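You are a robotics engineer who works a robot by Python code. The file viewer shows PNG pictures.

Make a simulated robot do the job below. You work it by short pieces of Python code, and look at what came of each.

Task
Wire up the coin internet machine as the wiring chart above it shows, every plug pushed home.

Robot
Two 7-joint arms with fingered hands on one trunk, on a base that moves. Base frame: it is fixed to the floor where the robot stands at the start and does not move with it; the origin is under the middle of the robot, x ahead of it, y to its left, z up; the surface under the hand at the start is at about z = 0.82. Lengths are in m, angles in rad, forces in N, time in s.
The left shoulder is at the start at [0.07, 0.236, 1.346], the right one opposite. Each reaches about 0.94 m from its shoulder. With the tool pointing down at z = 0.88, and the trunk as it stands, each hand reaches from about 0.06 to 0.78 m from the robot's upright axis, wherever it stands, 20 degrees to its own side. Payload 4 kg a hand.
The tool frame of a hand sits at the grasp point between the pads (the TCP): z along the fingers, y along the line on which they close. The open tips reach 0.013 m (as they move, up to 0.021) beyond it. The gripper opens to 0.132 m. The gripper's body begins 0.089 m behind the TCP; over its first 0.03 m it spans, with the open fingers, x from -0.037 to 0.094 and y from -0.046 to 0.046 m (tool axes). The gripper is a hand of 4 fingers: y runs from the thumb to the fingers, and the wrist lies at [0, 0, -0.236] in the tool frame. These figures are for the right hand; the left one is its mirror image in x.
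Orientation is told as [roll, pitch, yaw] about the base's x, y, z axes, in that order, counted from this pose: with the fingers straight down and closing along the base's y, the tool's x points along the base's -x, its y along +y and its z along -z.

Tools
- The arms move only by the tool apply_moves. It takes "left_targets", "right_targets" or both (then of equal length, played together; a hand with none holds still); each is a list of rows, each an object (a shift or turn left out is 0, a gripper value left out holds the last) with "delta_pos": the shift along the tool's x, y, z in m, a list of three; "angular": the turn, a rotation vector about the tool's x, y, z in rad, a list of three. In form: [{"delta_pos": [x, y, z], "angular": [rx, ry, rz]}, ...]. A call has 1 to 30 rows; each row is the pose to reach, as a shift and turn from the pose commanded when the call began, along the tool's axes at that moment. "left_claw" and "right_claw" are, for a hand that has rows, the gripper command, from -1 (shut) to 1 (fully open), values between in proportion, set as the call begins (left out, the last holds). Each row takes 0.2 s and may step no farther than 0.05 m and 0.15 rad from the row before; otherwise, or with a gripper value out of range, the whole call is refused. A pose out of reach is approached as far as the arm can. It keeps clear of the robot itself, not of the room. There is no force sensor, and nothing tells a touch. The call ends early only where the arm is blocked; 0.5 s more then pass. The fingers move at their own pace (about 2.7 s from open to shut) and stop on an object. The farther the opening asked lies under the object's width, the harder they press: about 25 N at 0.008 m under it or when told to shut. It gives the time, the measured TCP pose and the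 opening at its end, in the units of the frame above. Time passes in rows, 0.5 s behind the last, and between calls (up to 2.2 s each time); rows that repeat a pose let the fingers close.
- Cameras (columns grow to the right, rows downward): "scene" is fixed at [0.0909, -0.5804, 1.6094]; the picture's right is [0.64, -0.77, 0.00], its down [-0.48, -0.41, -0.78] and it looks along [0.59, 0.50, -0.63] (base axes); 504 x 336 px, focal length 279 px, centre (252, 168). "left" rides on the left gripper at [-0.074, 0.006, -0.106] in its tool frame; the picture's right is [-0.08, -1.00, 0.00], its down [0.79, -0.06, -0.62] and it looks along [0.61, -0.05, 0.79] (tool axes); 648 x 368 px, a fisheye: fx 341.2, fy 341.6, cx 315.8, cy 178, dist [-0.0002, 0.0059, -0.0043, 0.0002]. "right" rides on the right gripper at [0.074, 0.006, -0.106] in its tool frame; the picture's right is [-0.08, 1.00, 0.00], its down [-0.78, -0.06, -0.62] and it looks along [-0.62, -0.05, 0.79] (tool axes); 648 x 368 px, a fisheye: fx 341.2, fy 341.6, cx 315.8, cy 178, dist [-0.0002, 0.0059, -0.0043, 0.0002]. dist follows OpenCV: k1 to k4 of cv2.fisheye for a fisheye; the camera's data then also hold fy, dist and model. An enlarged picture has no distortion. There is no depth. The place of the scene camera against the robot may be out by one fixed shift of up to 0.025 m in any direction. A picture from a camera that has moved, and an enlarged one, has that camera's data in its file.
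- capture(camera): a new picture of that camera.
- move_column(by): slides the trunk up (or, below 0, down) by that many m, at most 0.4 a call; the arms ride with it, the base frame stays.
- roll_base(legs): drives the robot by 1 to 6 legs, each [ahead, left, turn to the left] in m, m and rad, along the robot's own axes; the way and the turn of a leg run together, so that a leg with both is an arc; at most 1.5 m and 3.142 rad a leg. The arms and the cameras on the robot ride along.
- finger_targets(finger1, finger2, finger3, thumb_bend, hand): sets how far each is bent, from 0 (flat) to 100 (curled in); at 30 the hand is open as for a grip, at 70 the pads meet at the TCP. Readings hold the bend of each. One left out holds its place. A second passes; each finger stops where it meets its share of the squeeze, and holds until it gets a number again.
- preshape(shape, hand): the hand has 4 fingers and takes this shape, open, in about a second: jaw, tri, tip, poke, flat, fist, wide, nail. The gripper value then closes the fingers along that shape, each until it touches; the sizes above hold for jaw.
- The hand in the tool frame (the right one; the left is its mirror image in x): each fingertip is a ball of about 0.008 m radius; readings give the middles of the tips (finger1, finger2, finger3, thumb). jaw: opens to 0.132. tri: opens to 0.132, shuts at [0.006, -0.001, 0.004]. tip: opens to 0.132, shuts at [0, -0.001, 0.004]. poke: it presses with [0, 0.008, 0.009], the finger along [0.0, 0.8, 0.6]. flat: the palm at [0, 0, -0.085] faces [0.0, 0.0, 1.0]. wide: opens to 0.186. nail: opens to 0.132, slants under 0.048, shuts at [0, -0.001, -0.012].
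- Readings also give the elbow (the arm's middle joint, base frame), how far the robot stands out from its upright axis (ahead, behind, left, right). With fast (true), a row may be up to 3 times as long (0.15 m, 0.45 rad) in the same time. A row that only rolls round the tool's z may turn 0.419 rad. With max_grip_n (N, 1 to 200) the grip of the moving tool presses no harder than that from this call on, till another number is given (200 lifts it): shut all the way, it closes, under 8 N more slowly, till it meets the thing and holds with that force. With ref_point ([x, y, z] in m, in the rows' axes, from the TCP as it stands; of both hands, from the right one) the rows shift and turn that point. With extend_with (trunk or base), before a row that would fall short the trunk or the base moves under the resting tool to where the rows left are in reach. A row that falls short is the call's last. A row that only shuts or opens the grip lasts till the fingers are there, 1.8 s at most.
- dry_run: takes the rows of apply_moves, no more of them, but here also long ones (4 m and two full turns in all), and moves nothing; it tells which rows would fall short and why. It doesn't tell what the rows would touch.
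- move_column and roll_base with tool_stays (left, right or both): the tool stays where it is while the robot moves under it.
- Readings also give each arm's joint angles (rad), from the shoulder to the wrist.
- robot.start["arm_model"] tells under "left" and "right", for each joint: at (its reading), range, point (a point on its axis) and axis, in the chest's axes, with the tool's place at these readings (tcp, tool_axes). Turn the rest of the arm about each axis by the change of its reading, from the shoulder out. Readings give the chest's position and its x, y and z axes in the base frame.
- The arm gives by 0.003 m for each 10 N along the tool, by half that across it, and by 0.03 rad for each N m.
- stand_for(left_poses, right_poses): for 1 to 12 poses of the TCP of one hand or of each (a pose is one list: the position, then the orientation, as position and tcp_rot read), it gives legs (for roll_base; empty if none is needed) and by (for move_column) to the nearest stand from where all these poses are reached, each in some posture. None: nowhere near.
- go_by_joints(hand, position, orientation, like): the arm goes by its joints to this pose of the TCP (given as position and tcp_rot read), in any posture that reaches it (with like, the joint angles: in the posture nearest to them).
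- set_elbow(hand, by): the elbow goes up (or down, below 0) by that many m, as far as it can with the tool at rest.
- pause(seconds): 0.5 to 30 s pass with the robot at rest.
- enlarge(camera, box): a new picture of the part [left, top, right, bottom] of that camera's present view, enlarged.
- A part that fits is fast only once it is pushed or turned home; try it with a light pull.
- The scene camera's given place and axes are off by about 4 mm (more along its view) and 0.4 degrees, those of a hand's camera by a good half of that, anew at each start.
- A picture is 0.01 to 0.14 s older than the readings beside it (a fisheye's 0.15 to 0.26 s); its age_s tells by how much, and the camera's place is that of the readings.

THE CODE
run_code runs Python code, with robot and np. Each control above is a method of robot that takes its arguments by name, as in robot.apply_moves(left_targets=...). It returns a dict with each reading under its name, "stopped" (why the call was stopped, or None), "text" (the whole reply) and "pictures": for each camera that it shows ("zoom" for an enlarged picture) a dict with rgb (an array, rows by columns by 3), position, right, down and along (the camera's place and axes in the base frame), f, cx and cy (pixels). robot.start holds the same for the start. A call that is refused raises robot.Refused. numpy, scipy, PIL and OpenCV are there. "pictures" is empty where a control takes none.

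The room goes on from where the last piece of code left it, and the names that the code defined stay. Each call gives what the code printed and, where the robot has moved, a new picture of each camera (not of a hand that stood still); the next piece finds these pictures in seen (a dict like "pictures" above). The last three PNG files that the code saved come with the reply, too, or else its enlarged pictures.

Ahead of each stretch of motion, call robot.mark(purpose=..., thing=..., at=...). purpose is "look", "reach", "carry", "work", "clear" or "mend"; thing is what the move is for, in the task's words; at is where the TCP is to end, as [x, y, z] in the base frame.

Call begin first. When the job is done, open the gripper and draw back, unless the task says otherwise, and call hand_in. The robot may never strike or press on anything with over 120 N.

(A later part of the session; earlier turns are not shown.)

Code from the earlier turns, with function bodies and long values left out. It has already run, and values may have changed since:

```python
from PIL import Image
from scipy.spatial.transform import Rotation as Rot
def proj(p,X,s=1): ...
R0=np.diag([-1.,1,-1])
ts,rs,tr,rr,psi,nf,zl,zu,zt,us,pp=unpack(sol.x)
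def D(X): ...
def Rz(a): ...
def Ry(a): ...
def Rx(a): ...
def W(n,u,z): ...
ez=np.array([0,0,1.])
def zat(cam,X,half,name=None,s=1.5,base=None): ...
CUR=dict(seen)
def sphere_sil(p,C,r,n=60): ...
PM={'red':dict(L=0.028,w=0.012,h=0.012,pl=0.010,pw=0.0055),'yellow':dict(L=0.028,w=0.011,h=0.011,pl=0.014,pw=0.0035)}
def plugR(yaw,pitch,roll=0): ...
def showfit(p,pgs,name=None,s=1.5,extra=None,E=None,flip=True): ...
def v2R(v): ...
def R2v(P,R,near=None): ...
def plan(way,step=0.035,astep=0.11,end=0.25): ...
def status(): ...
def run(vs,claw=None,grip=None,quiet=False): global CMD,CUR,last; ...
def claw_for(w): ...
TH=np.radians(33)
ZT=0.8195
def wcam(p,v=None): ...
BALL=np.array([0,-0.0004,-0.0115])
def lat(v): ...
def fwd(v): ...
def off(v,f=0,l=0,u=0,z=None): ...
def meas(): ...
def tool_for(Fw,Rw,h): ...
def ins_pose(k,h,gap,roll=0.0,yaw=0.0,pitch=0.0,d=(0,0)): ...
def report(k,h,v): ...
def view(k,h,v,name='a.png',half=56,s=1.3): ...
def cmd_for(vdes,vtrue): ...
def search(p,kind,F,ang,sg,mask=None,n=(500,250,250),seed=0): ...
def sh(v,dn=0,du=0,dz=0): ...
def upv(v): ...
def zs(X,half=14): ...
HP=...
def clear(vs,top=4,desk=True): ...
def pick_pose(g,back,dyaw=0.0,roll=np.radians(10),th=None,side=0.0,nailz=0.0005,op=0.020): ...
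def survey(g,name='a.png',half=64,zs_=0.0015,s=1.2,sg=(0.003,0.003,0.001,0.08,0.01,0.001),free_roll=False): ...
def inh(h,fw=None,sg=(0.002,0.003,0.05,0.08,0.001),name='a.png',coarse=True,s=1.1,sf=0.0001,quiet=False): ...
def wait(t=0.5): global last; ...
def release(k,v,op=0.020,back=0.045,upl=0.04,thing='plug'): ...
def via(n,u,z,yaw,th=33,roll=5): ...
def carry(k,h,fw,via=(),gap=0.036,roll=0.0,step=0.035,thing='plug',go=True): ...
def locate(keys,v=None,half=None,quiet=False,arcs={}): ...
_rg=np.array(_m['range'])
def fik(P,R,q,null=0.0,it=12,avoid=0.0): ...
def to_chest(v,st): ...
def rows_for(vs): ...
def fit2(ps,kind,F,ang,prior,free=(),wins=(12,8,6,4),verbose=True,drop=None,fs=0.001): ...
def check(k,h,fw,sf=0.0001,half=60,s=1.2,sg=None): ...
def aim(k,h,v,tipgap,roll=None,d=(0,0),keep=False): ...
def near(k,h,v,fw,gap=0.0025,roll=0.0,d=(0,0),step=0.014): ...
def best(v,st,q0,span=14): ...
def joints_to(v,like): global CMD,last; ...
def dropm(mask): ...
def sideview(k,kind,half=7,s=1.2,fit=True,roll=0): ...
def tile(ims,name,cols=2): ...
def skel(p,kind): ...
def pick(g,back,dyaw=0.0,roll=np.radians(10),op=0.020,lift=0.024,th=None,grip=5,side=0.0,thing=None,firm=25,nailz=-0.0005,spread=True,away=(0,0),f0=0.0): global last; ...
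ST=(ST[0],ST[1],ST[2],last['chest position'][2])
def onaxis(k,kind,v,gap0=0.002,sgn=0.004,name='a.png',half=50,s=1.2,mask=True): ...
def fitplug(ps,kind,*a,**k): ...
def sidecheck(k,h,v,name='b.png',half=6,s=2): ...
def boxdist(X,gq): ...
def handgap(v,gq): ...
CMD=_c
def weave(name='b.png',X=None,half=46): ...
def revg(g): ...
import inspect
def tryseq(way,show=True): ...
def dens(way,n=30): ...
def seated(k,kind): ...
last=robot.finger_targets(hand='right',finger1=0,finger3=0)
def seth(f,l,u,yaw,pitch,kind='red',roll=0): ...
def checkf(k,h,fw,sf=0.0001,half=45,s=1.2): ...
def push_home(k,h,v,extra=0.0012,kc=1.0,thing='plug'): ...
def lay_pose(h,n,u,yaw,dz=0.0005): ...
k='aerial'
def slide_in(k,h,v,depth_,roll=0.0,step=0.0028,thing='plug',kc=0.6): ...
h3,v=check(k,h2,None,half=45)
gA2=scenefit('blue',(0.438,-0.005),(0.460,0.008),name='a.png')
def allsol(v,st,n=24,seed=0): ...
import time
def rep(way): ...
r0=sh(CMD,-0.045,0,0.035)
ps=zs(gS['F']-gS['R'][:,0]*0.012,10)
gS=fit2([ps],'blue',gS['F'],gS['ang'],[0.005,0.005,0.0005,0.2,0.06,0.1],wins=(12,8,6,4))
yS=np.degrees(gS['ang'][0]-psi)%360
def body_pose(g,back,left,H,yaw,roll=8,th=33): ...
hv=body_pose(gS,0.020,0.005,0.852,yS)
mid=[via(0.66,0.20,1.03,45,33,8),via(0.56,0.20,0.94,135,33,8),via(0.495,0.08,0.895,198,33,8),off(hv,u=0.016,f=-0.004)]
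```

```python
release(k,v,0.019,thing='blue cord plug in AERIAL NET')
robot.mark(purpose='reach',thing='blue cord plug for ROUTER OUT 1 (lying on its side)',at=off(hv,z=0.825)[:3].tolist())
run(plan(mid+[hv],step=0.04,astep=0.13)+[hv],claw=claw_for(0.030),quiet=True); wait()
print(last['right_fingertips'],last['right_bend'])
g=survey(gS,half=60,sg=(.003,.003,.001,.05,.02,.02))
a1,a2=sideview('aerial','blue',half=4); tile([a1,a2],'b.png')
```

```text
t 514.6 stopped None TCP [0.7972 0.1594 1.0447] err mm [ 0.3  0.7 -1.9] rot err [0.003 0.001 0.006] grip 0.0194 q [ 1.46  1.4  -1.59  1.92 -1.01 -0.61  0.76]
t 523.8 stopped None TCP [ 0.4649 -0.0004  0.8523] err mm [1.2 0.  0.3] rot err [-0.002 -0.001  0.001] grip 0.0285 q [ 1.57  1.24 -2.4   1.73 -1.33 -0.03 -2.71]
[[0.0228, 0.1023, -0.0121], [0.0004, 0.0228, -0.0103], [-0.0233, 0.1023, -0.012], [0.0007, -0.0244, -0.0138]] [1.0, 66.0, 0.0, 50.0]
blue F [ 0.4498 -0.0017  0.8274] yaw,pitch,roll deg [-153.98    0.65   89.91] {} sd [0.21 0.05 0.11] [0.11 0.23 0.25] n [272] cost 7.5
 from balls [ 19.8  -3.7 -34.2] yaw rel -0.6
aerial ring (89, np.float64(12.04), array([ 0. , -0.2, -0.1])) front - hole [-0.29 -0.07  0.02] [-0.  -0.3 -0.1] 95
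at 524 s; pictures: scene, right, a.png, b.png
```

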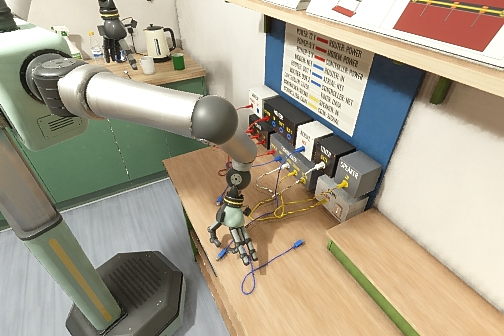

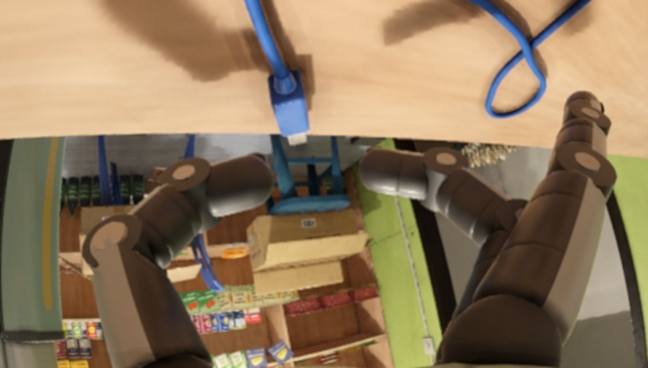

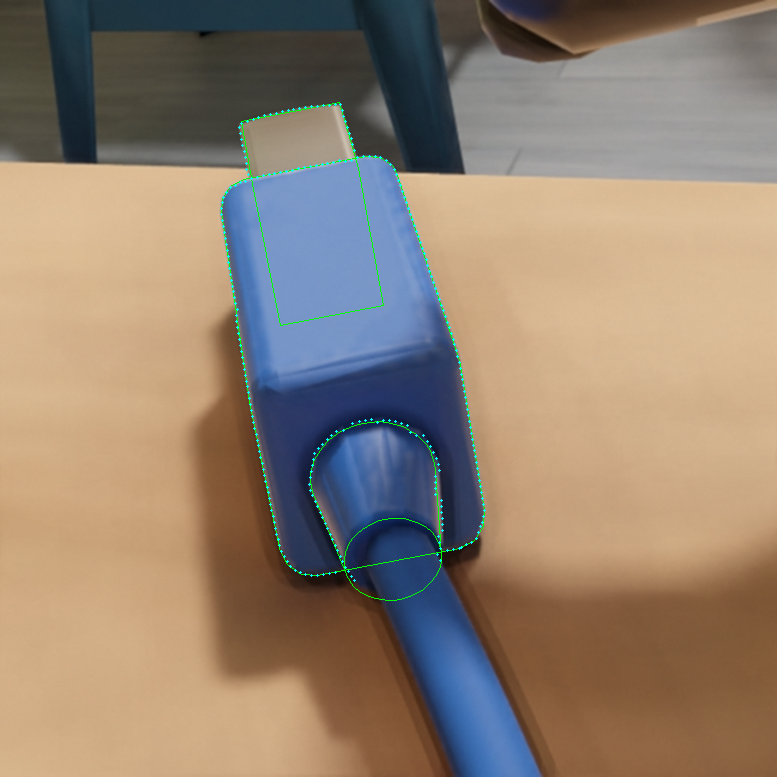

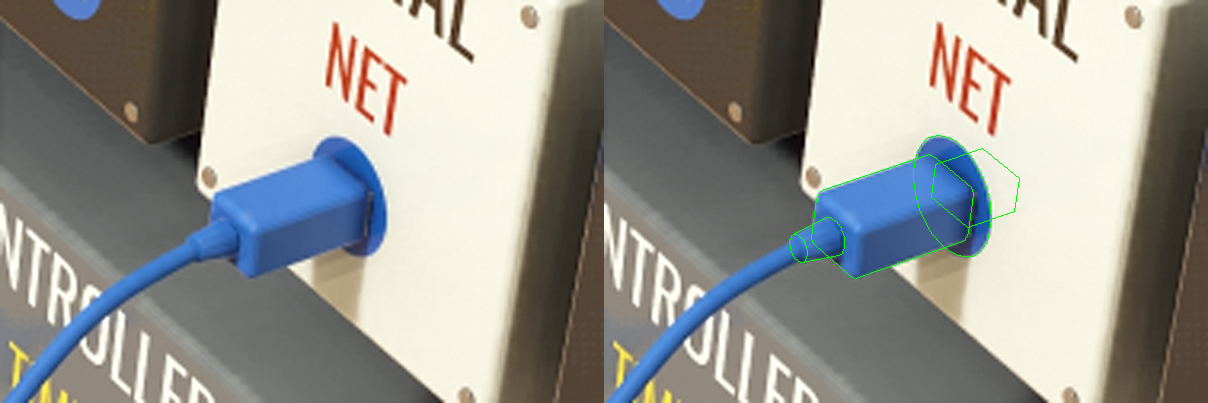

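```python
yS=np.degrees(g['ang'][0]-psi)%360; TB=np.array([0.0005,-0.0244,-0.0135])
def thumb_at(x,H):
    v_=np.r_[0,0,0,psi+np.radians(yS),TH,np.radians(8)]
    B=g['F']-fwd(v_)*0.0145+lat(v_)*(-0.0065-0.0092+x); B[2]=ZT+H
    v_[:3]=B-v2R(v_)@TB; return v_
p0=thumb_at(-0.0028,0.0122); clear([p0]); print(D(p0[:3]))
arc=[thumb_at(x*1e-3,H*1e-3) for x,H in ((-1,12.2),(1.2,13.0),(3.5,14.3),(6,15.6),(8.5,16.8),(11.5,18.0),(14.5,19.0),(18,19.7),(21.5,20.0),(24,20.2))]
if tryseq([off(p0,u=0.012),p0]+arc):
    run(plan([off(p0,u=0.012),p0],step=0.010),quiet=True); status()
    robot.mark(purpose='work',thing='blue cord plug: tip it onto its wide face',at=arc[-1][:3].tolist())
    run(arc,quiet=True); wait()
    weave('b.png',X=g['F']+lat(p0)*0.012,half=10); zat('right',g['F']+lat(p0)*0.018-fwd(p0)*0.014,60,'a.png',1.1,base=wcam(CUR['right'],meas()))
```

```text
clear mm [('tdip', 'desk', 4.7), ('f1tip', 'desk', 7.3), ('f2dip', 'desk', 15.0), ('f1dip', 'desk', 17.3)]
[ 0.459  -0.0052  0.8242]
OK
t 525.4 stopped None TCP [ 0.4602 -0.0056  0.8247] err mm [ 1.2 -0.4  0.5] rot err [-0.002  0.001  0.003] grip 0.0285 q [ 1.5   1.21 -2.41  1.68 -1.26 -0.02 -2.72]
t 528.3 stopped None TCP [ 0.472  -0.0285  0.8332] err mm [1.3 0.8 1. ] rot err [-0.002  0.     0.003] grip 0.0285 q [ 1.52  1.25 -2.41  1.62 -1.28 -0.01 -2.8 ]
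at 528 s; pictures: scene, right, b.png, a.png
```

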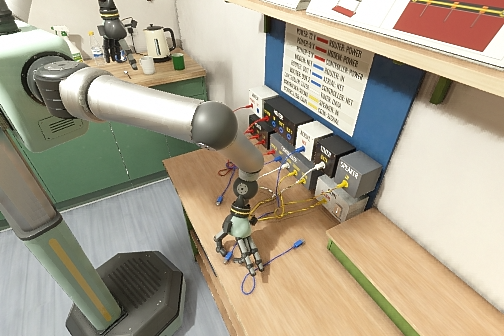

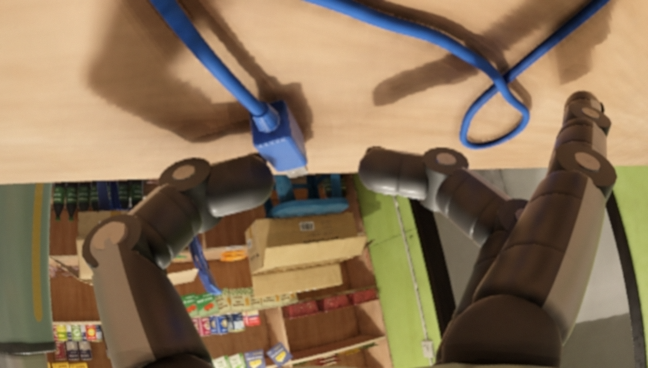

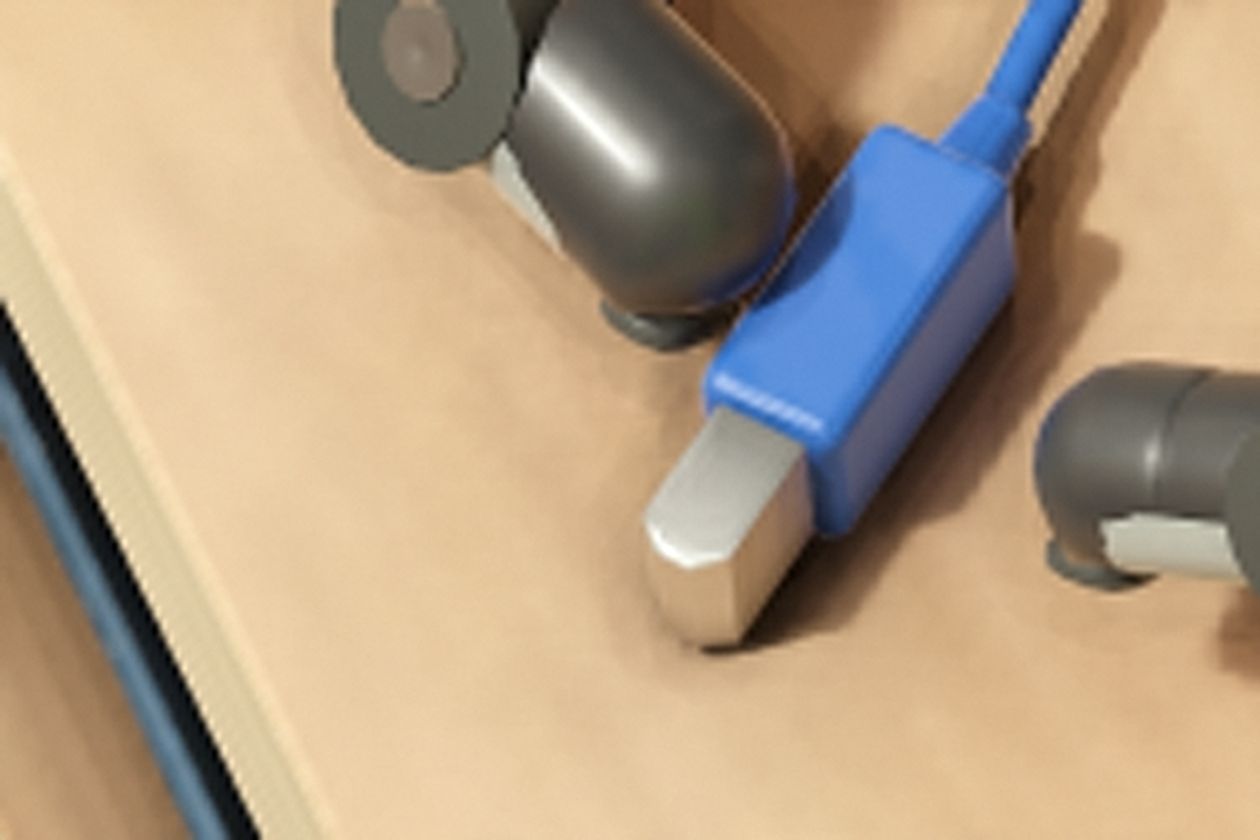

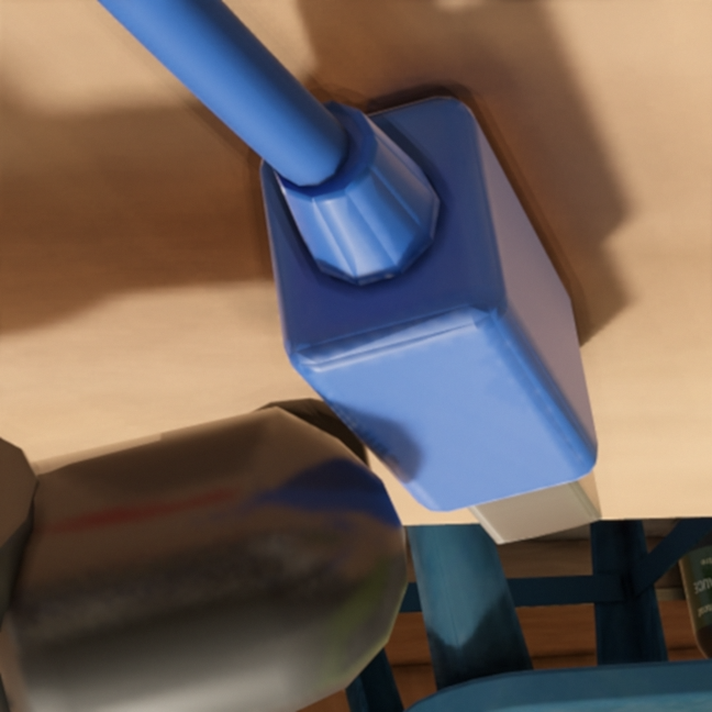

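```python
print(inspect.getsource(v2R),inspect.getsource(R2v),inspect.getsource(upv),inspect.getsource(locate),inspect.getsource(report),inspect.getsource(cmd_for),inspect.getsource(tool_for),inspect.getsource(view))
gS=dict(g); gS['F']=g['F']+lat(p0)*0.022
ps=zs(gS['F']-gS['R'][:,0]*0.012,10)
F_,a_=search(ps,'blue',gS['F'],gS['ang'],[0.003,0.003,0.0005,0.15,0.02,0.03])
gS=fit2([ps],'blue',F_,a_,[0.005,0.005,0.0005,0.2,0.06,0.1],wins=(12,8,6,4)); showfit(ps,[gS],'b.png',1.5,flip=False)
```

```text
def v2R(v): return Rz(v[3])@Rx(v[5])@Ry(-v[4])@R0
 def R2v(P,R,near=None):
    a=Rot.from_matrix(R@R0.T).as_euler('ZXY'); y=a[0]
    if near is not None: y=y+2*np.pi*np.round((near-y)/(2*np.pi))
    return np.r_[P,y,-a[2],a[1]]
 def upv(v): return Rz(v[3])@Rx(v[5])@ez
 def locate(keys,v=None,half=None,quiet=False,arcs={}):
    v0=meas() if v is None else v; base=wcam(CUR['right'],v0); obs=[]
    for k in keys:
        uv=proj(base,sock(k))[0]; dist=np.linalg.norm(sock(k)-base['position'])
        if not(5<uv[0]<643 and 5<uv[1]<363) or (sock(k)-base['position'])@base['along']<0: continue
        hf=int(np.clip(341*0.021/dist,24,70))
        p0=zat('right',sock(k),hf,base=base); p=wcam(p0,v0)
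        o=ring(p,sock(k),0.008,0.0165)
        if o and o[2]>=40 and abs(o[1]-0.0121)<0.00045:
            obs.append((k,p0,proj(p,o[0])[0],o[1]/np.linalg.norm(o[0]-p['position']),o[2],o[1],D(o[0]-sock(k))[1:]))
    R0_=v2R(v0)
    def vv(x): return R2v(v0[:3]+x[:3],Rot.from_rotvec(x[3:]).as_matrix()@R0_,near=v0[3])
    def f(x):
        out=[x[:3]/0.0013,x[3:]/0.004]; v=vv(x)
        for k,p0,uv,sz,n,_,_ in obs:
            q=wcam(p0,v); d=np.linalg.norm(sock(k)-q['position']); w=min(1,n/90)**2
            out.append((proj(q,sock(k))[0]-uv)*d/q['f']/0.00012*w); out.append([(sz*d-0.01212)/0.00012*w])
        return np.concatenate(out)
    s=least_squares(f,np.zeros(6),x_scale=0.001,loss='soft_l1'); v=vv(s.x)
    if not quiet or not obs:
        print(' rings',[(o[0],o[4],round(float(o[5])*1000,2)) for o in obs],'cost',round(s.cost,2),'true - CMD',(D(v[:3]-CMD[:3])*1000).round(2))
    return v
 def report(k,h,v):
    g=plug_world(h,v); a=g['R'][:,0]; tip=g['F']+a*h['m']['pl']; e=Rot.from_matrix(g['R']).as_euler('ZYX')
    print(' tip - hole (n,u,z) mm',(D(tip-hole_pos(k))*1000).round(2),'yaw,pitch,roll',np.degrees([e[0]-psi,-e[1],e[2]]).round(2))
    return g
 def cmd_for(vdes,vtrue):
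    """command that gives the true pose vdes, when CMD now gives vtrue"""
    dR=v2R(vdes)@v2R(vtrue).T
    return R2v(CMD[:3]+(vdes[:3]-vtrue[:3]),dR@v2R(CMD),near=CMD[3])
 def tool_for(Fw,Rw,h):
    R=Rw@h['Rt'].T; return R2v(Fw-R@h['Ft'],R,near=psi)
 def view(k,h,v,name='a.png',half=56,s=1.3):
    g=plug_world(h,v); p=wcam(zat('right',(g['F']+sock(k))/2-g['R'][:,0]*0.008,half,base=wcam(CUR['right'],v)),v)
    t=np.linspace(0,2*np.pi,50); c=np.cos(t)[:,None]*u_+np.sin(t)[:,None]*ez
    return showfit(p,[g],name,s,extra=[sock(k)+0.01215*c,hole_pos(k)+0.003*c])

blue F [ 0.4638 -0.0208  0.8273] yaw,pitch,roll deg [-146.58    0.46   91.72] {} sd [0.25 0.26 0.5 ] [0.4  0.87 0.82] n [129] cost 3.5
at 528 s; pictures: b.png
```

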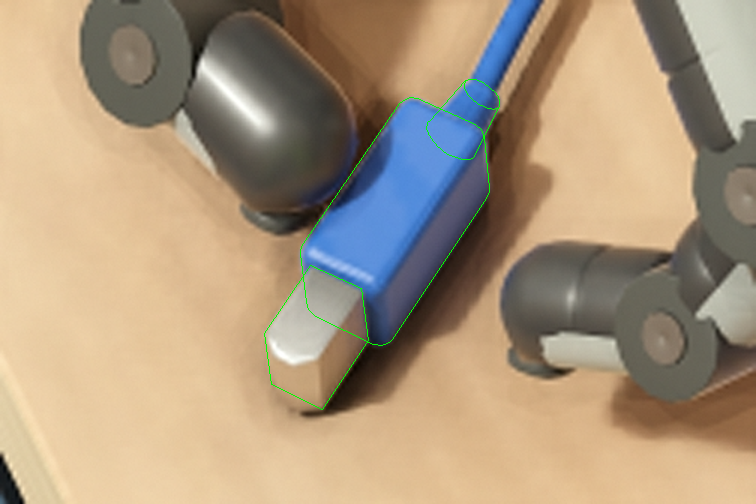

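```python
gS['ang'][1]=0; gS['ang'][2]=np.pi/2; gS['R']=plugR(*gS['ang']); gS['F'][2]=ZT+0.0075
def side_h(gp,g,sgn,roll_in=None):
    # plug frame chosen so that a hand roll of sgn*90 deg makes the plug's roll 0
    Rw=plugR(g['ang'][0],0,gp[5]-sgn*np.pi/2); R_=v2R(gp)
    return dict(kind='blue',Ft=R_.T@(g['F']-gp[:3]),Rt=R_.T@Rw,m=dict(PM['blue']))
for th in (33,39):
    gp=pick_pose(gS,0.031,np.radians(-1),np.radians(7),np.radians(th),op=0.019); clear([gp],3)
    pre=[off(gp,u=0.025),gp,off(gp,u=0.035,f=-0.01)]
    print(th,'pick',rep(pre))
    for sgn in (1,-1):
        h0=side_h(gp,gS,sgn); so=ins_pose('out1',h0,0.03); hm=ins_pose('out1',h0,-0.007); print('  ',sgn,D(hm[:3]),np.degrees(hm[3:]-[psi,0,0]).round(1)); clear([ins_pose('out1',h0,0.0)],3)
        for nm,mid in dict(a=[via(0.52,0.10,0.94,170,th,7),via(0.60,0.20,1.02,80,th,sgn*25),via(0.72,0.29,1.025,10,th,sgn*80)],
                           b=[via(0.52,0.08,0.94,170,th,7),via(0.58,0.12,1.03,70,th,sgn*10),via(0.66,0.22,1.05,0,th,sgn*55),via(0.74,0.295,1.02,0,th,sgn*88)]).items():
            print('     ',nm,rep(pre+mid+[so,hm]))
        o=allsol(hm,ST,n=12); print('     ',[(round(m,2),q.round(1).tolist(),round(sw)) for m,q,sw in o[:3]])
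```

```text
clear mm [('tdip', 'desk', 5.2), ('f1tip', 'desk', 5.3), ('f2dip', 'desk', 14.1)]
33 pick OK
   1 [0.8493 0.3087 1.0084] [-90.1 -56.9  89. ]
 clear mm [('f3dip', 'ROUTER', 13.9), ('f3tip', 'ROUTER', 21.3), ('f3pip', 'ROUTER', 23.2)]
      a OK
      b  row 8, 9, 10 (row 8: joint 3, 5 at its end (1 is at the shoulder); short by 0.01 m and 0.157 rad; another posture of the arm reaches the last
      [(np.float64(0.96), [0.2, 0.8, -0.2, 1.2, -0.5, 0.6, 0.6], -62), (np.float64(0.33), [1.1, 1.0, -2.2, 1.0, 1.1, 0.3, 1.8], -123), (np.float64(0.12), [1.2, -0.1, 2.1, 1.2, -0.0, -1.9, -2.1], 101)]
   -1 [0.8493 0.3024 1.0077] [-89.9 123.1 -89. ]
 clear mm [('f3tip', 'CTRL', 3.0), ('f3dip', 'CTRL', 10.1), ('f3pip', 'CTRL', 23.3)]
      a  row 12, 13, 14, 15, 16, 17, 18, 19, 20, 21, 22, 23, 24 (row 12: joint 3 at its end (1 is at the shoulder); short by 0.007 m and 0.07 rad; ano
      b  row 8, 13, 14, 15, 16, 17, 18, 19, 20, 21, 22, 23, 24, 25, 26 (row 8: joint 3, 5 at its end (1 is at the shoulder); short by 0.017 m and 0.27
      [(np.float64(0.24), [1.0, 0.0, -1.9, 0.3, 1.2, -1.8, -2.1], -31), (np.float64(0.23), [1.1, 0.0, -1.5, 0.3, -1.2, -1.7, 0.1], -156), (np.float64(0.15), [0.9, -0.2, 1.8, 0.2, -1.2, 1.2, 1.0], 15)]
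 clear mm [('f1tip', 'desk', 3.1), ('tdip', 'desk', 4.3), ('f1dip', 'desk', 12.2)]
39 pick OK
   1 [0.8496 0.3084 1.0085] [-90.1 -50.9  89. ]
 clear mm [('f3dip', 'ROUTER', 17.1), ('f3tip', 'ROUTER', 22.3), ('f2tip', 'ROUTER', 24.0)]
      a OK
      b  row 17, 18, 19, 20, 21, 22, 23, 24, 25, 26 (row 17: joint 2, 3 at its end (1 is at the shoulder); short by 0.043 m and 0.332 rad; another pos
      [(np.float64(0.94), [0.1, 0.7, -0.0, 1.3, -0.5, 0.5, 0.6], -53), (np.float64(0.31), [1.2, 1.0, -2.3, 1.2, 1.1, 0.2, 1.7], -124), (np.float64(0.17), [1.3, -0.1, 2.1, 1.3, -0.0, -1.8, -2.2], 106)]
   -1 [0.8496 0.3028 1.0077] [-89.9 129.1 -89. ]
 clear mm [('f3tip', 'CTRL', 5.1), ('f3dip', 'CTRL', 13.7), ('f2tip', 'ROUTER', 24.0)]
      a  row 13, 14, 15, 16, 17, 18, 19, 20, 21, 22, 23, 24, 25 (row 13: joint 5 at its end (1 is at the shoulder); short by 0.004 m and 0.035 rad; an
      b  row 13, 14, 15, 16, 17, 18, 19, 20, 21, 22, 23, 24, 25, 26 (row 13: joint 4, 5 at its end (1 is at the shoulder); short by 0.011 m and 0.192 
      [(np.float64(0.07), [1.1, 0.1, -1.4, 0.5, -1.4, -1.9, 0.2], -114), (np.float64(0.07), [1.1, 0.4, -1.8, 1.1, 0.0, -1.9, -1.0], -96), (np.float64(0.06), [1.0, 0.1, -2.1, 0.5, 1.4, -1.9, -2.2], -75)]
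at 528 s; pictures: scene
```

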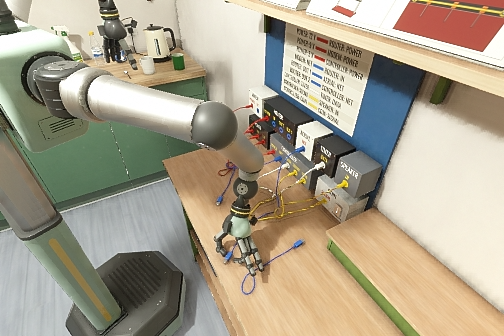

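```python
RLp=np.radians(7.5); THp=np.radians(37)
gp=pick_pose(gS,0.0275,np.radians(-1),RLp,THp,op=0.0195); hv=off(gp,u=0.022)
way=[off(CMD,u=0.012,l=-0.003),hv]
if tryseq(dens(way+[gp])):
    robot.mark(purpose='reach',thing='blue cord plug for ROUTER OUT 1',at=gp[:3].tolist())
    run(plan(way,step=0.014)+[hv],claw=claw_for(0.0195),quiet=True); wait()
    g=survey(gS,half=54,sg=(.003,.003,.001,.05,.02,.02))
```

```text
OK
t 530.0 stopped None TCP [ 0.4829 -0.0086  0.8457] err mm [ 0.1  0.6 -0.6] rot err [0.006 0.002 0.002] grip 0.0192 q [ 1.52  1.15 -2.4   1.62 -1.36  0.01 -2.82]
blue F [ 0.4656 -0.0229  0.8276] yaw,pitch,roll deg [-147.09    0.47   90.19] {} sd [0.21 0.06 0.08] [0.1  0.16 0.23] n [280] cost 8.6
 from balls [ 29.    4.1 -27.4] yaw rel 0.4
at 530 s; pictures: scene, right, a.png
```

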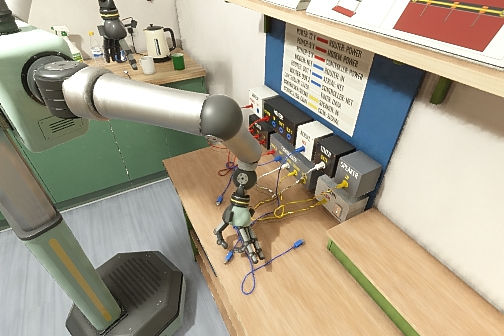

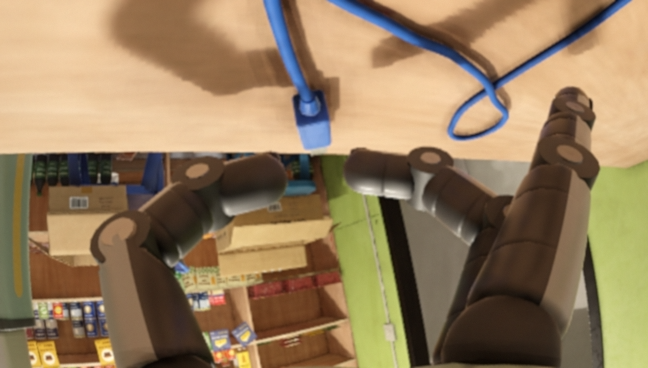

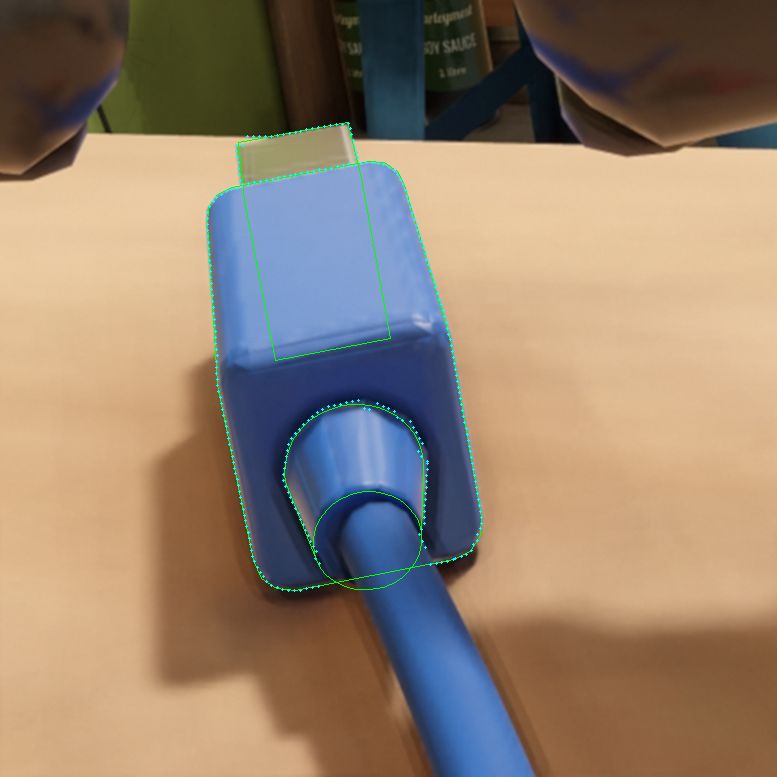

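```python
g['ang'][2]=-np.pi/2; g['R']=plugR(*g['ang'])   # same body, frame chosen so that it ends at roll 0
h=pick(g,0.0275,np.radians(-1),roll=RLp,op=0.0195,th=THp,thing='blue cord plug to ROUTER OUT 1',lift=0.026,away=(0.008,0.008))
h=inh(h,None,sg=(.002,.003,.08,.12,.1),sf=.002)
```

```text
clear mm [('tdip', 'desk', 3.4), ('f1tip', 'desk', 3.9), ('f2dip', 'desk', 13.0)]
 down err [-0.2  0.2  0.5] shut err [0.  0.4 0.9] grip 0.0087 [12.0, 73.0, 20.0, 56.0]
 firm 0.0056 [[-0.0003, 0.0108, -0.0121], [-0.0009, -0.0141, -0.0125]]
t 536.2 stopped None TCP [ 0.4944 -0.0032  0.8562] err mm [ 1.7  0.3 -0.4] rot err [0.001 0.002 0.005] grip 0.1037 q [ 1.54  1.14 -2.37  1.61 -1.4   0.02 -2.82]
[[0.0228, 0.1027, -0.0131], [-0.0003, 0.0108, -0.0121], [-0.0226, 0.103, -0.013], [-0.0009, -0.0141, -0.0125]] [1.0, 73.0, 0.0, 90.0]
 in hand from balls (fwd,left,up) mm [29.99 -0.55 -7.42] yaw,pitch,roll [ -1.63  -5.06 -93.18] n 142
at 536 s; pictures: scene, right, a.png
```

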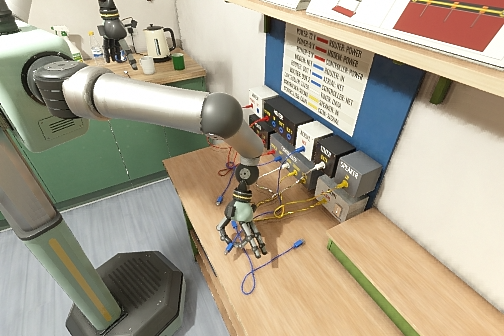

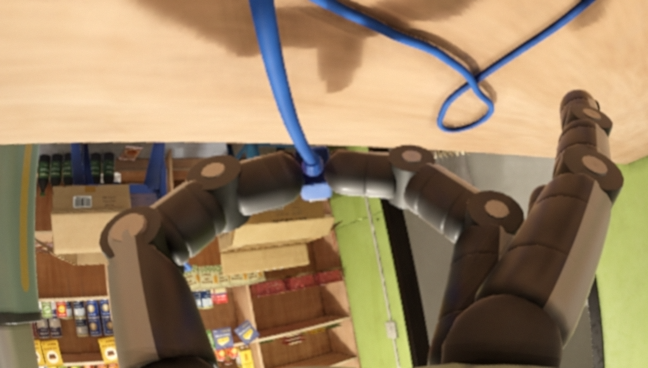

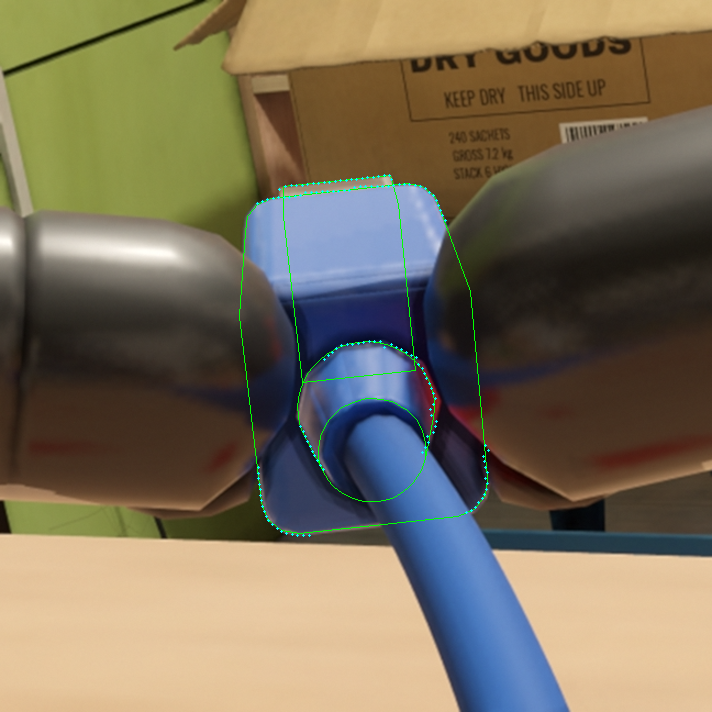

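```python
_v2R_old,_R2v_old,_upv_old=v2R,R2v,upv
def _v2R_new(v): return Rz(v[3])@Ry(-(v[4]-TH))@Rx(v[5])@Ry(-TH)@R0
def _R2v_new(P,R,near=None):
    a=Rot.from_matrix(R@(Ry(-TH)@R0).T).as_euler('ZYX'); y=a[0]
    if near is not None: y=y+2*np.pi*np.round((near-y)/(2*np.pi))
    return np.r_[P,y,TH-a[1],a[2]]
def _upv_new(v): return Rz(v[3])@Ry(-(v[4]-TH))@Rx(v[5])@ez
_Rc=v2R(CMD); v2R,R2v,upv=_v2R_new,_R2v_new,_upv_new
CMD=R2v(CMD[:3],_Rc,near=CMD[3]); print(np.abs(v2R(CMD)-_Rc).max(),np.degrees(CMD[3:]-[psi,0,0]))
k='out1'; RL=0.0
so=ins_pose(k,h,0.03); hm=ins_pose(k,h,0.0); print(D(hm[:3]),np.degrees(hm[3:]-[psi,0,0])); clear([hm]); print(handgap(hm,seated('aerial','blue')))
for nm in ('gbox','palm0','palm1','wr1','wr2','cam','tpip','f3tip'): print(nm,D(hm[:3]+v2R(hm)@np.array(HP[nm][:3])).round(3),HP[nm][3])
vc=[via(0.525,0.10,0.94,170,35,8),via(0.60,0.21,1.02,82,33,28),via(0.715,0.295,1.025,8,33,82)]
print(rep(vc+[so,ins_pose(k,h,-0.008)])); clear(plan(vc+[so]))
```

```text
2.220446049250313e-16 [211.3868  36.9657   7.5181]
[0.8448 0.3099 1.0086] [-5.1417 34.3433 93.1654]
 clear mm [('f3dip', 'ROUTER', 17.1), ('ttip', 'ROUTER', 21.1), ('f2tip', 'ROUTER', 22.4), ('f3tip', 'ROUTER', 22.5)]
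{'ttip': np.float64(124.3), 'tdip': np.float64(108.2), 'f2tip': np.float64(122.1), 'f2dip': np.float64(105.6), 'f1tip': np.float64(147.4)}
gbox [0.801 0.173 1.   ] 0.02
palm0 [0.818 0.22  0.962] 0.006
palm1 [0.792 0.186 0.959] 0.006
wr1 [0.734 0.168 0.998] 0.045
wr2 [0.699 0.125 0.995] 0.058
cam [0.715 0.271 1.009] 0.022
tpip [0.815 0.273 0.951] 0.015
f3tip [0.853 0.282 1.108] 0.008
OK
 clear mm [('tdip', 'desk', 43.8), ('f3tip', 'ROUTER', 44.2), ('f1tip', 'desk', 44.3), ('f3dip', 'ROUTER', 45.8)]
at 536 s; pictures: scene
```

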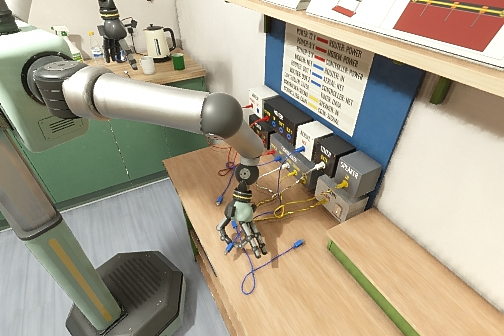

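```python
from PIL import ImageDraw
def handview(name='b.png',half=22,pt=(-0.03,0,-0.12)):
    vm=meas(); R_=v2R(vm); ps=zs(vm[:3]+R_@np.array(pt),half); im=Image.fromarray(ps['rgb']).resize((1260,840),Image.LANCZOS); s_=1260/ps['rgb'].shape[1]; d=ImageDraw.Draw(im)
    for nm in ('gbox','palm0','palm1','palm2','palm3','wr1','cam'):
        c=vm[:3]+R_@np.array(HP[nm][:3]); pts=(proj(ps,sphere_sil(ps,c,HP[nm][3]))+0.5)*s_; d.polygon([tuple(x) for x in pts],outline=(255,0,255))
    im.save(name); return ps,vm,s_
psA,vA,sA=handview()
```

```text
at 536 s; pictures: b.png
```

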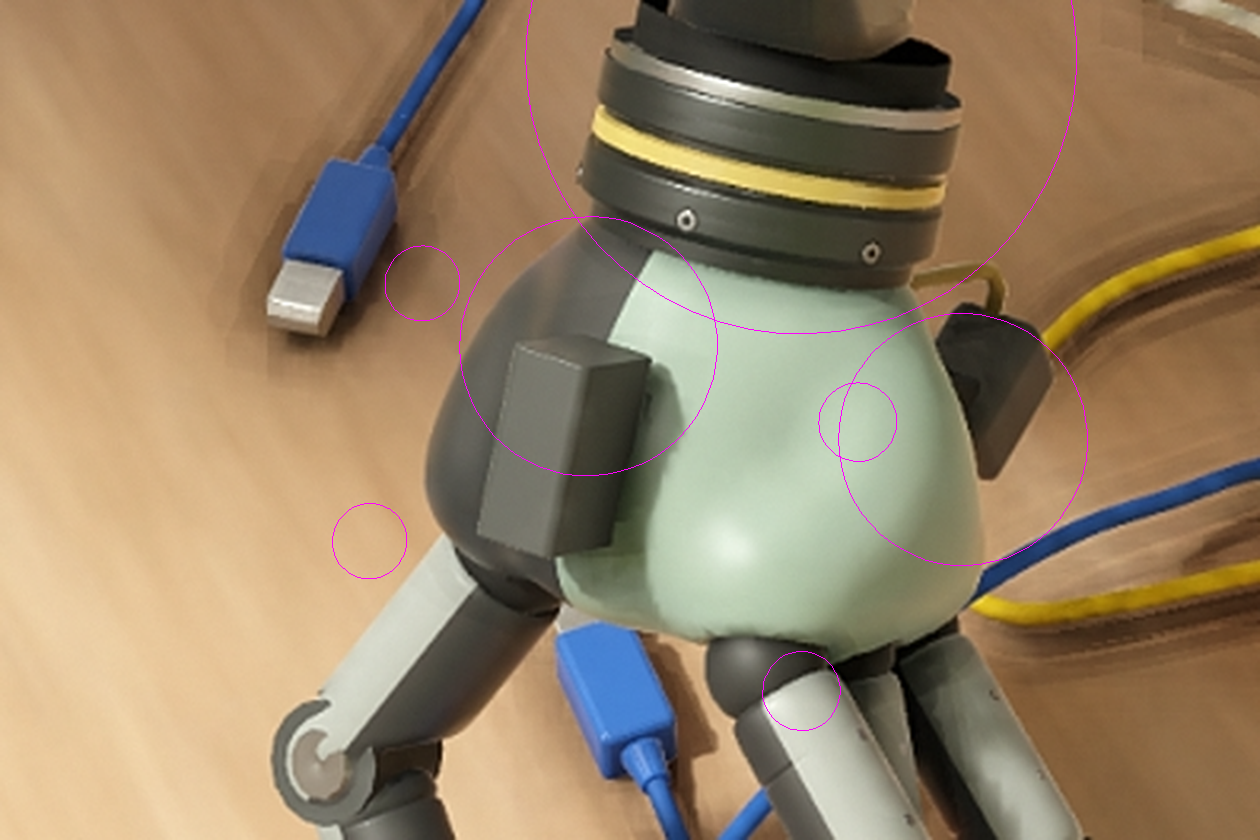

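```python
h,v=carry(k,h,None,via=vc,gap=0.03,roll=RL,step=0.032,thing='blue cord plug to ROUTER OUT 1')
weave('b.png',X=W(0.74,0.2,0.93),half=50)
```

```text
clear mm [('tdip', 'desk', 43.6), ('f1tip', 'desk', 44.1), ('f3tip', 'ROUTER', 44.2)]
t 546.1 stopped None TCP [0.8148 0.3116 1.0076] err mm [-0.1  1.7 -1. ] rot err [-0.001  0.003  0.006] grip 0.1043 q [ 0.94  1.09 -1.94  1.3   1.02  0.3   1.54]
 in hand from balls (fwd,left,up) mm [29.08 -0.5  -8.26] yaw,pitch,roll [ -1.18  -7.6  -92.89] n 109
 rings [('c_timer', 42, 12.1), ('p5', 100, 12.07), ('out2', 120, 12.07), ('out1', 78, 12.08), ('r_in', 120, 12.07), ('r_pow', 99, 12.07)] cost 0.75 true - CMD [-0.84  3.21 -1.08]
 tip - hole (n,u,z) mm [-20.37   4.67  -0.99] yaw,pitch,roll [2.84 0.41 0.12]
 f3 front - face mm [ -39.3  283.4 1110.1]
at 546 s; pictures: scene, right, a.png, b.png
```

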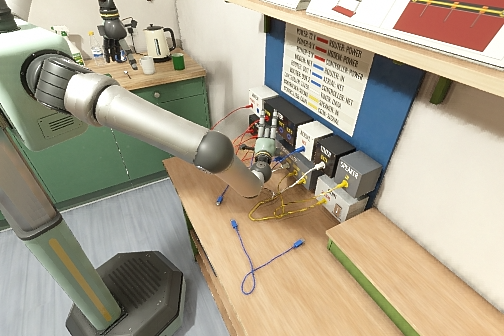

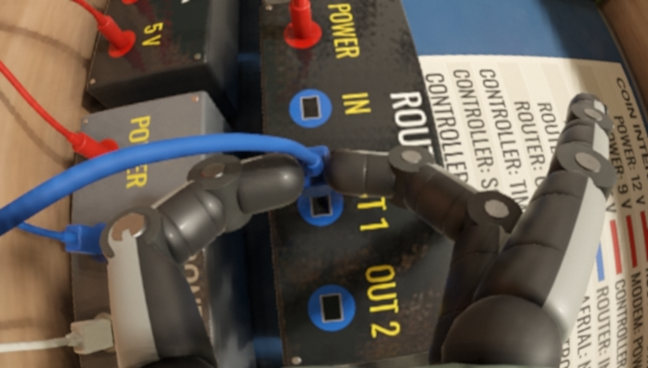

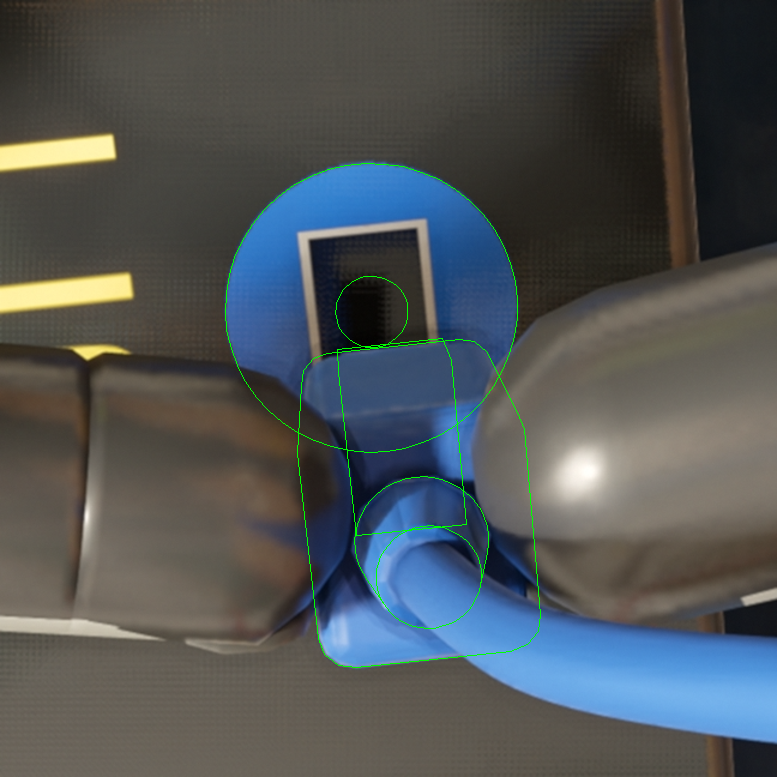

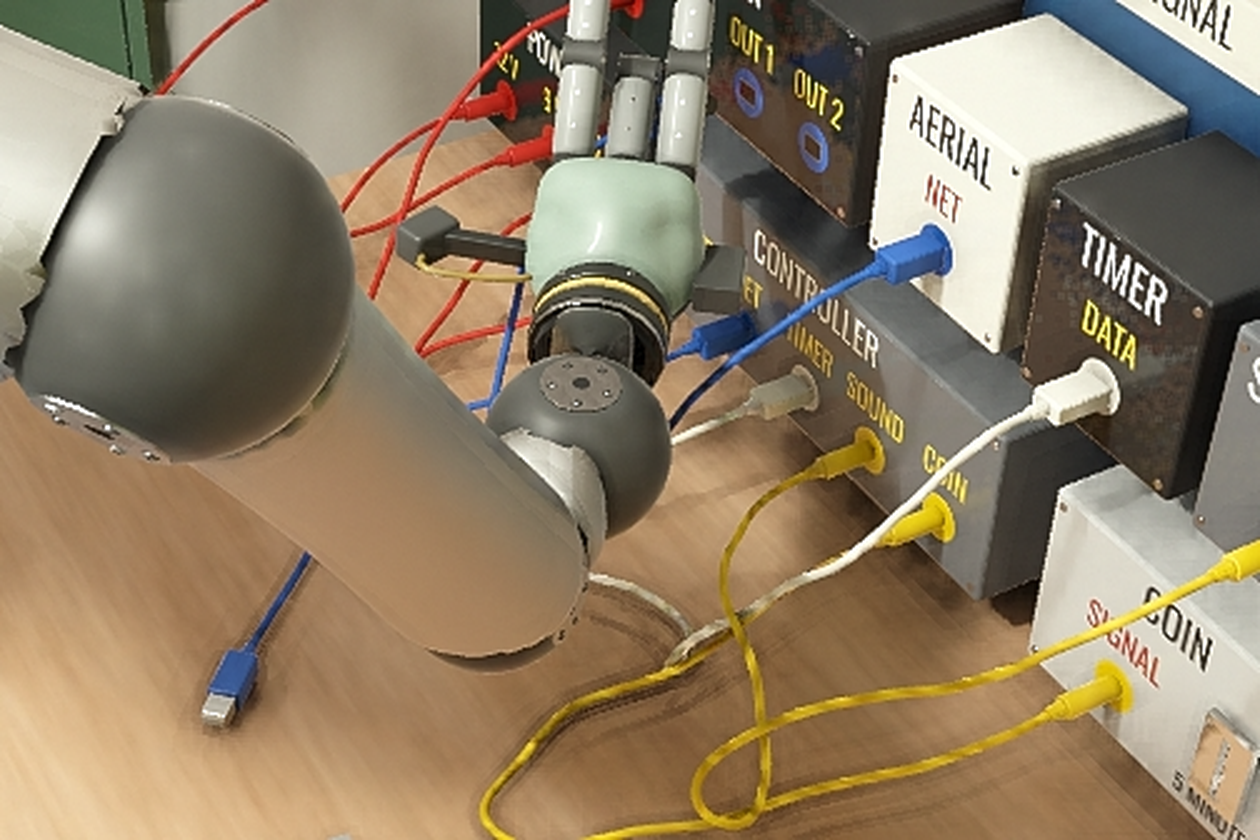

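```python
FW=0.0298
h=inh(h,FW,name='c.png',sg=(.001,.001,.04,.04,.03),coarse=False)
h,v=near(k,h,v,FW,gap=0.002,roll=RL,d=(0,0)); sidecheck(k,h,v)
```

```text
in hand from balls (fwd,left,up) mm [29.79 -0.56 -8.45] yaw,pitch,roll [ -1.29  -7.32 -92.9 ] n 106
t 547.9 stopped None TCP [0.8315 0.3075 1.0083] err mm [-1.1  0.8 -1.5] rot err [ 0.004 -0.001  0.003] grip 0.1043 q [ 0.93  1.08 -1.92  1.27  1.    0.26  1.55]
 in hand from balls (fwd,left,up) mm [29.79 -0.64 -8.53] yaw,pitch,roll [ -1.46  -7.49 -92.96] n 108
 rings [('c_timer', 84, 12.17), ('c_net', 83, 12.14), ('c_pow', 71, 12.09), ('p5', 100, 12.11), ('out2', 120, 12.18), ('r_in', 120, 12.15)] cost 1.44 true - CMD [-0.66  2.69 -1.77]
 tip - hole (n,u,z) mm [-1.81 -0.47 -0.79] yaw,pitch,roll [ 0.06 -0.12  0.25]
 f3 front - face mm [ -22.3  279.1 1110.6]
at 548 s; pictures: scene, right, c.png, a.png, b.png
```

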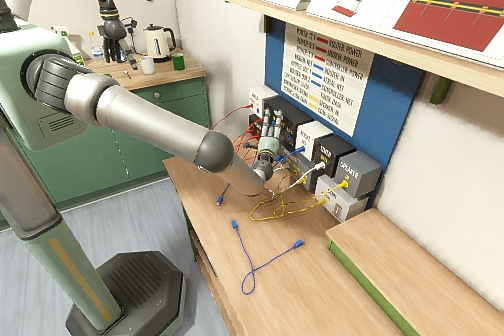

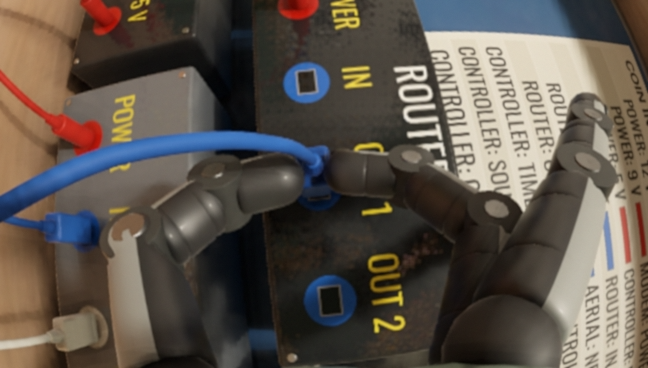

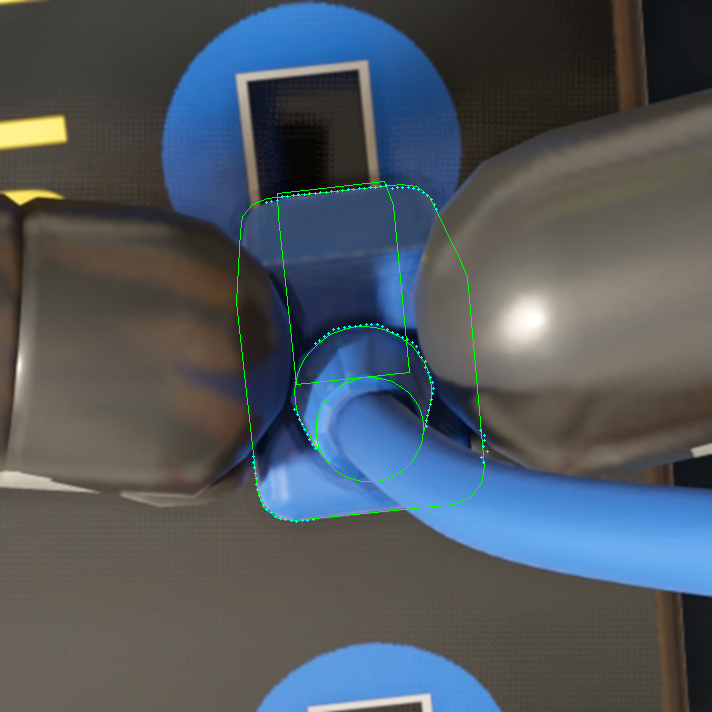

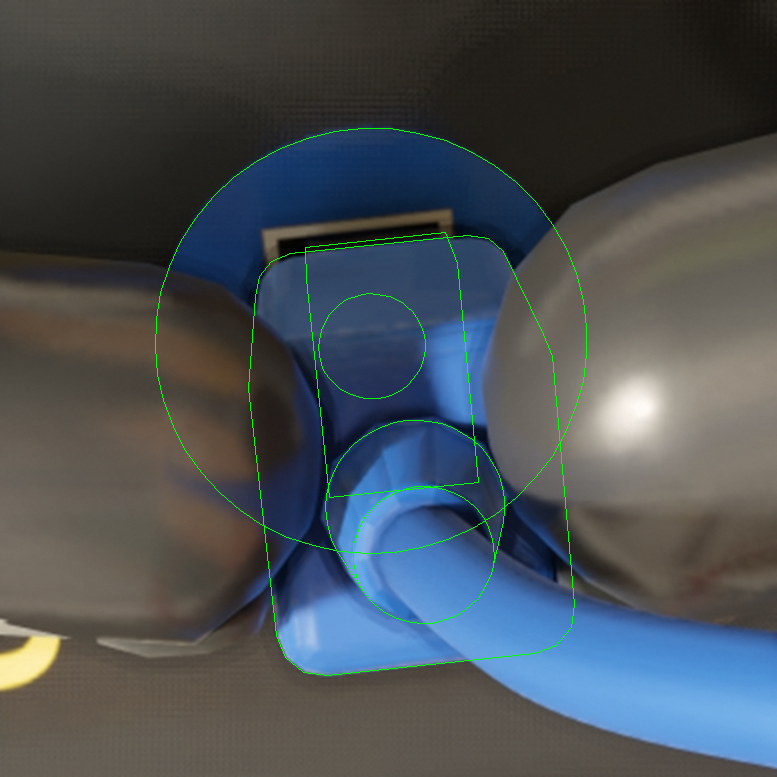

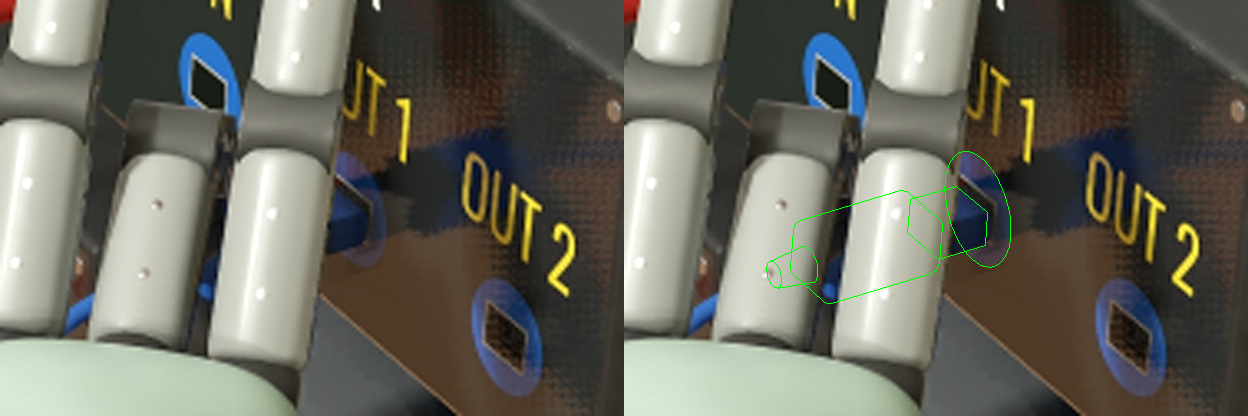

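```python
a=aim(k,h,v,0.0006,roll=RL,d=(0.0,0.0)); run([a,a],quiet=True); wait()
h,v=check(k,h,FW,half=45); sidecheck(k,h,v,half=4)
```

```text
t 549.0 stopped None TCP [0.8338 0.3083 1.0106] err mm [-0.1  1.1  0.1] rot err [-0.002  0.005  0.003] grip 0.1043 q [ 0.94  1.08 -1.92  1.28  0.99  0.26  1.54]
 in hand from balls (fwd,left,up) mm [29.84 -0.64 -8.55] yaw,pitch,roll [ -1.55  -7.42 -93.16] n 106
 rings [('c_timer', 84, 12.14), ('c_net', 92, 12.09), ('c_pow', 69, 12.08), ('p5', 100, 12.08), ('out2', 120, 12.1), ('r_in', 120, 12.08)] cost 1.54 true - CMD [-0.48  2.62 -1.44]
 tip - hole (n,u,z) mm [-0.36 -0.05  0.28] yaw,pitch,roll [-0.02 -0.18 -0.59]
 f3 front - face mm [ -21.   280.7 1111.9]
at 549 s; pictures: scene, a.png, b.png
```

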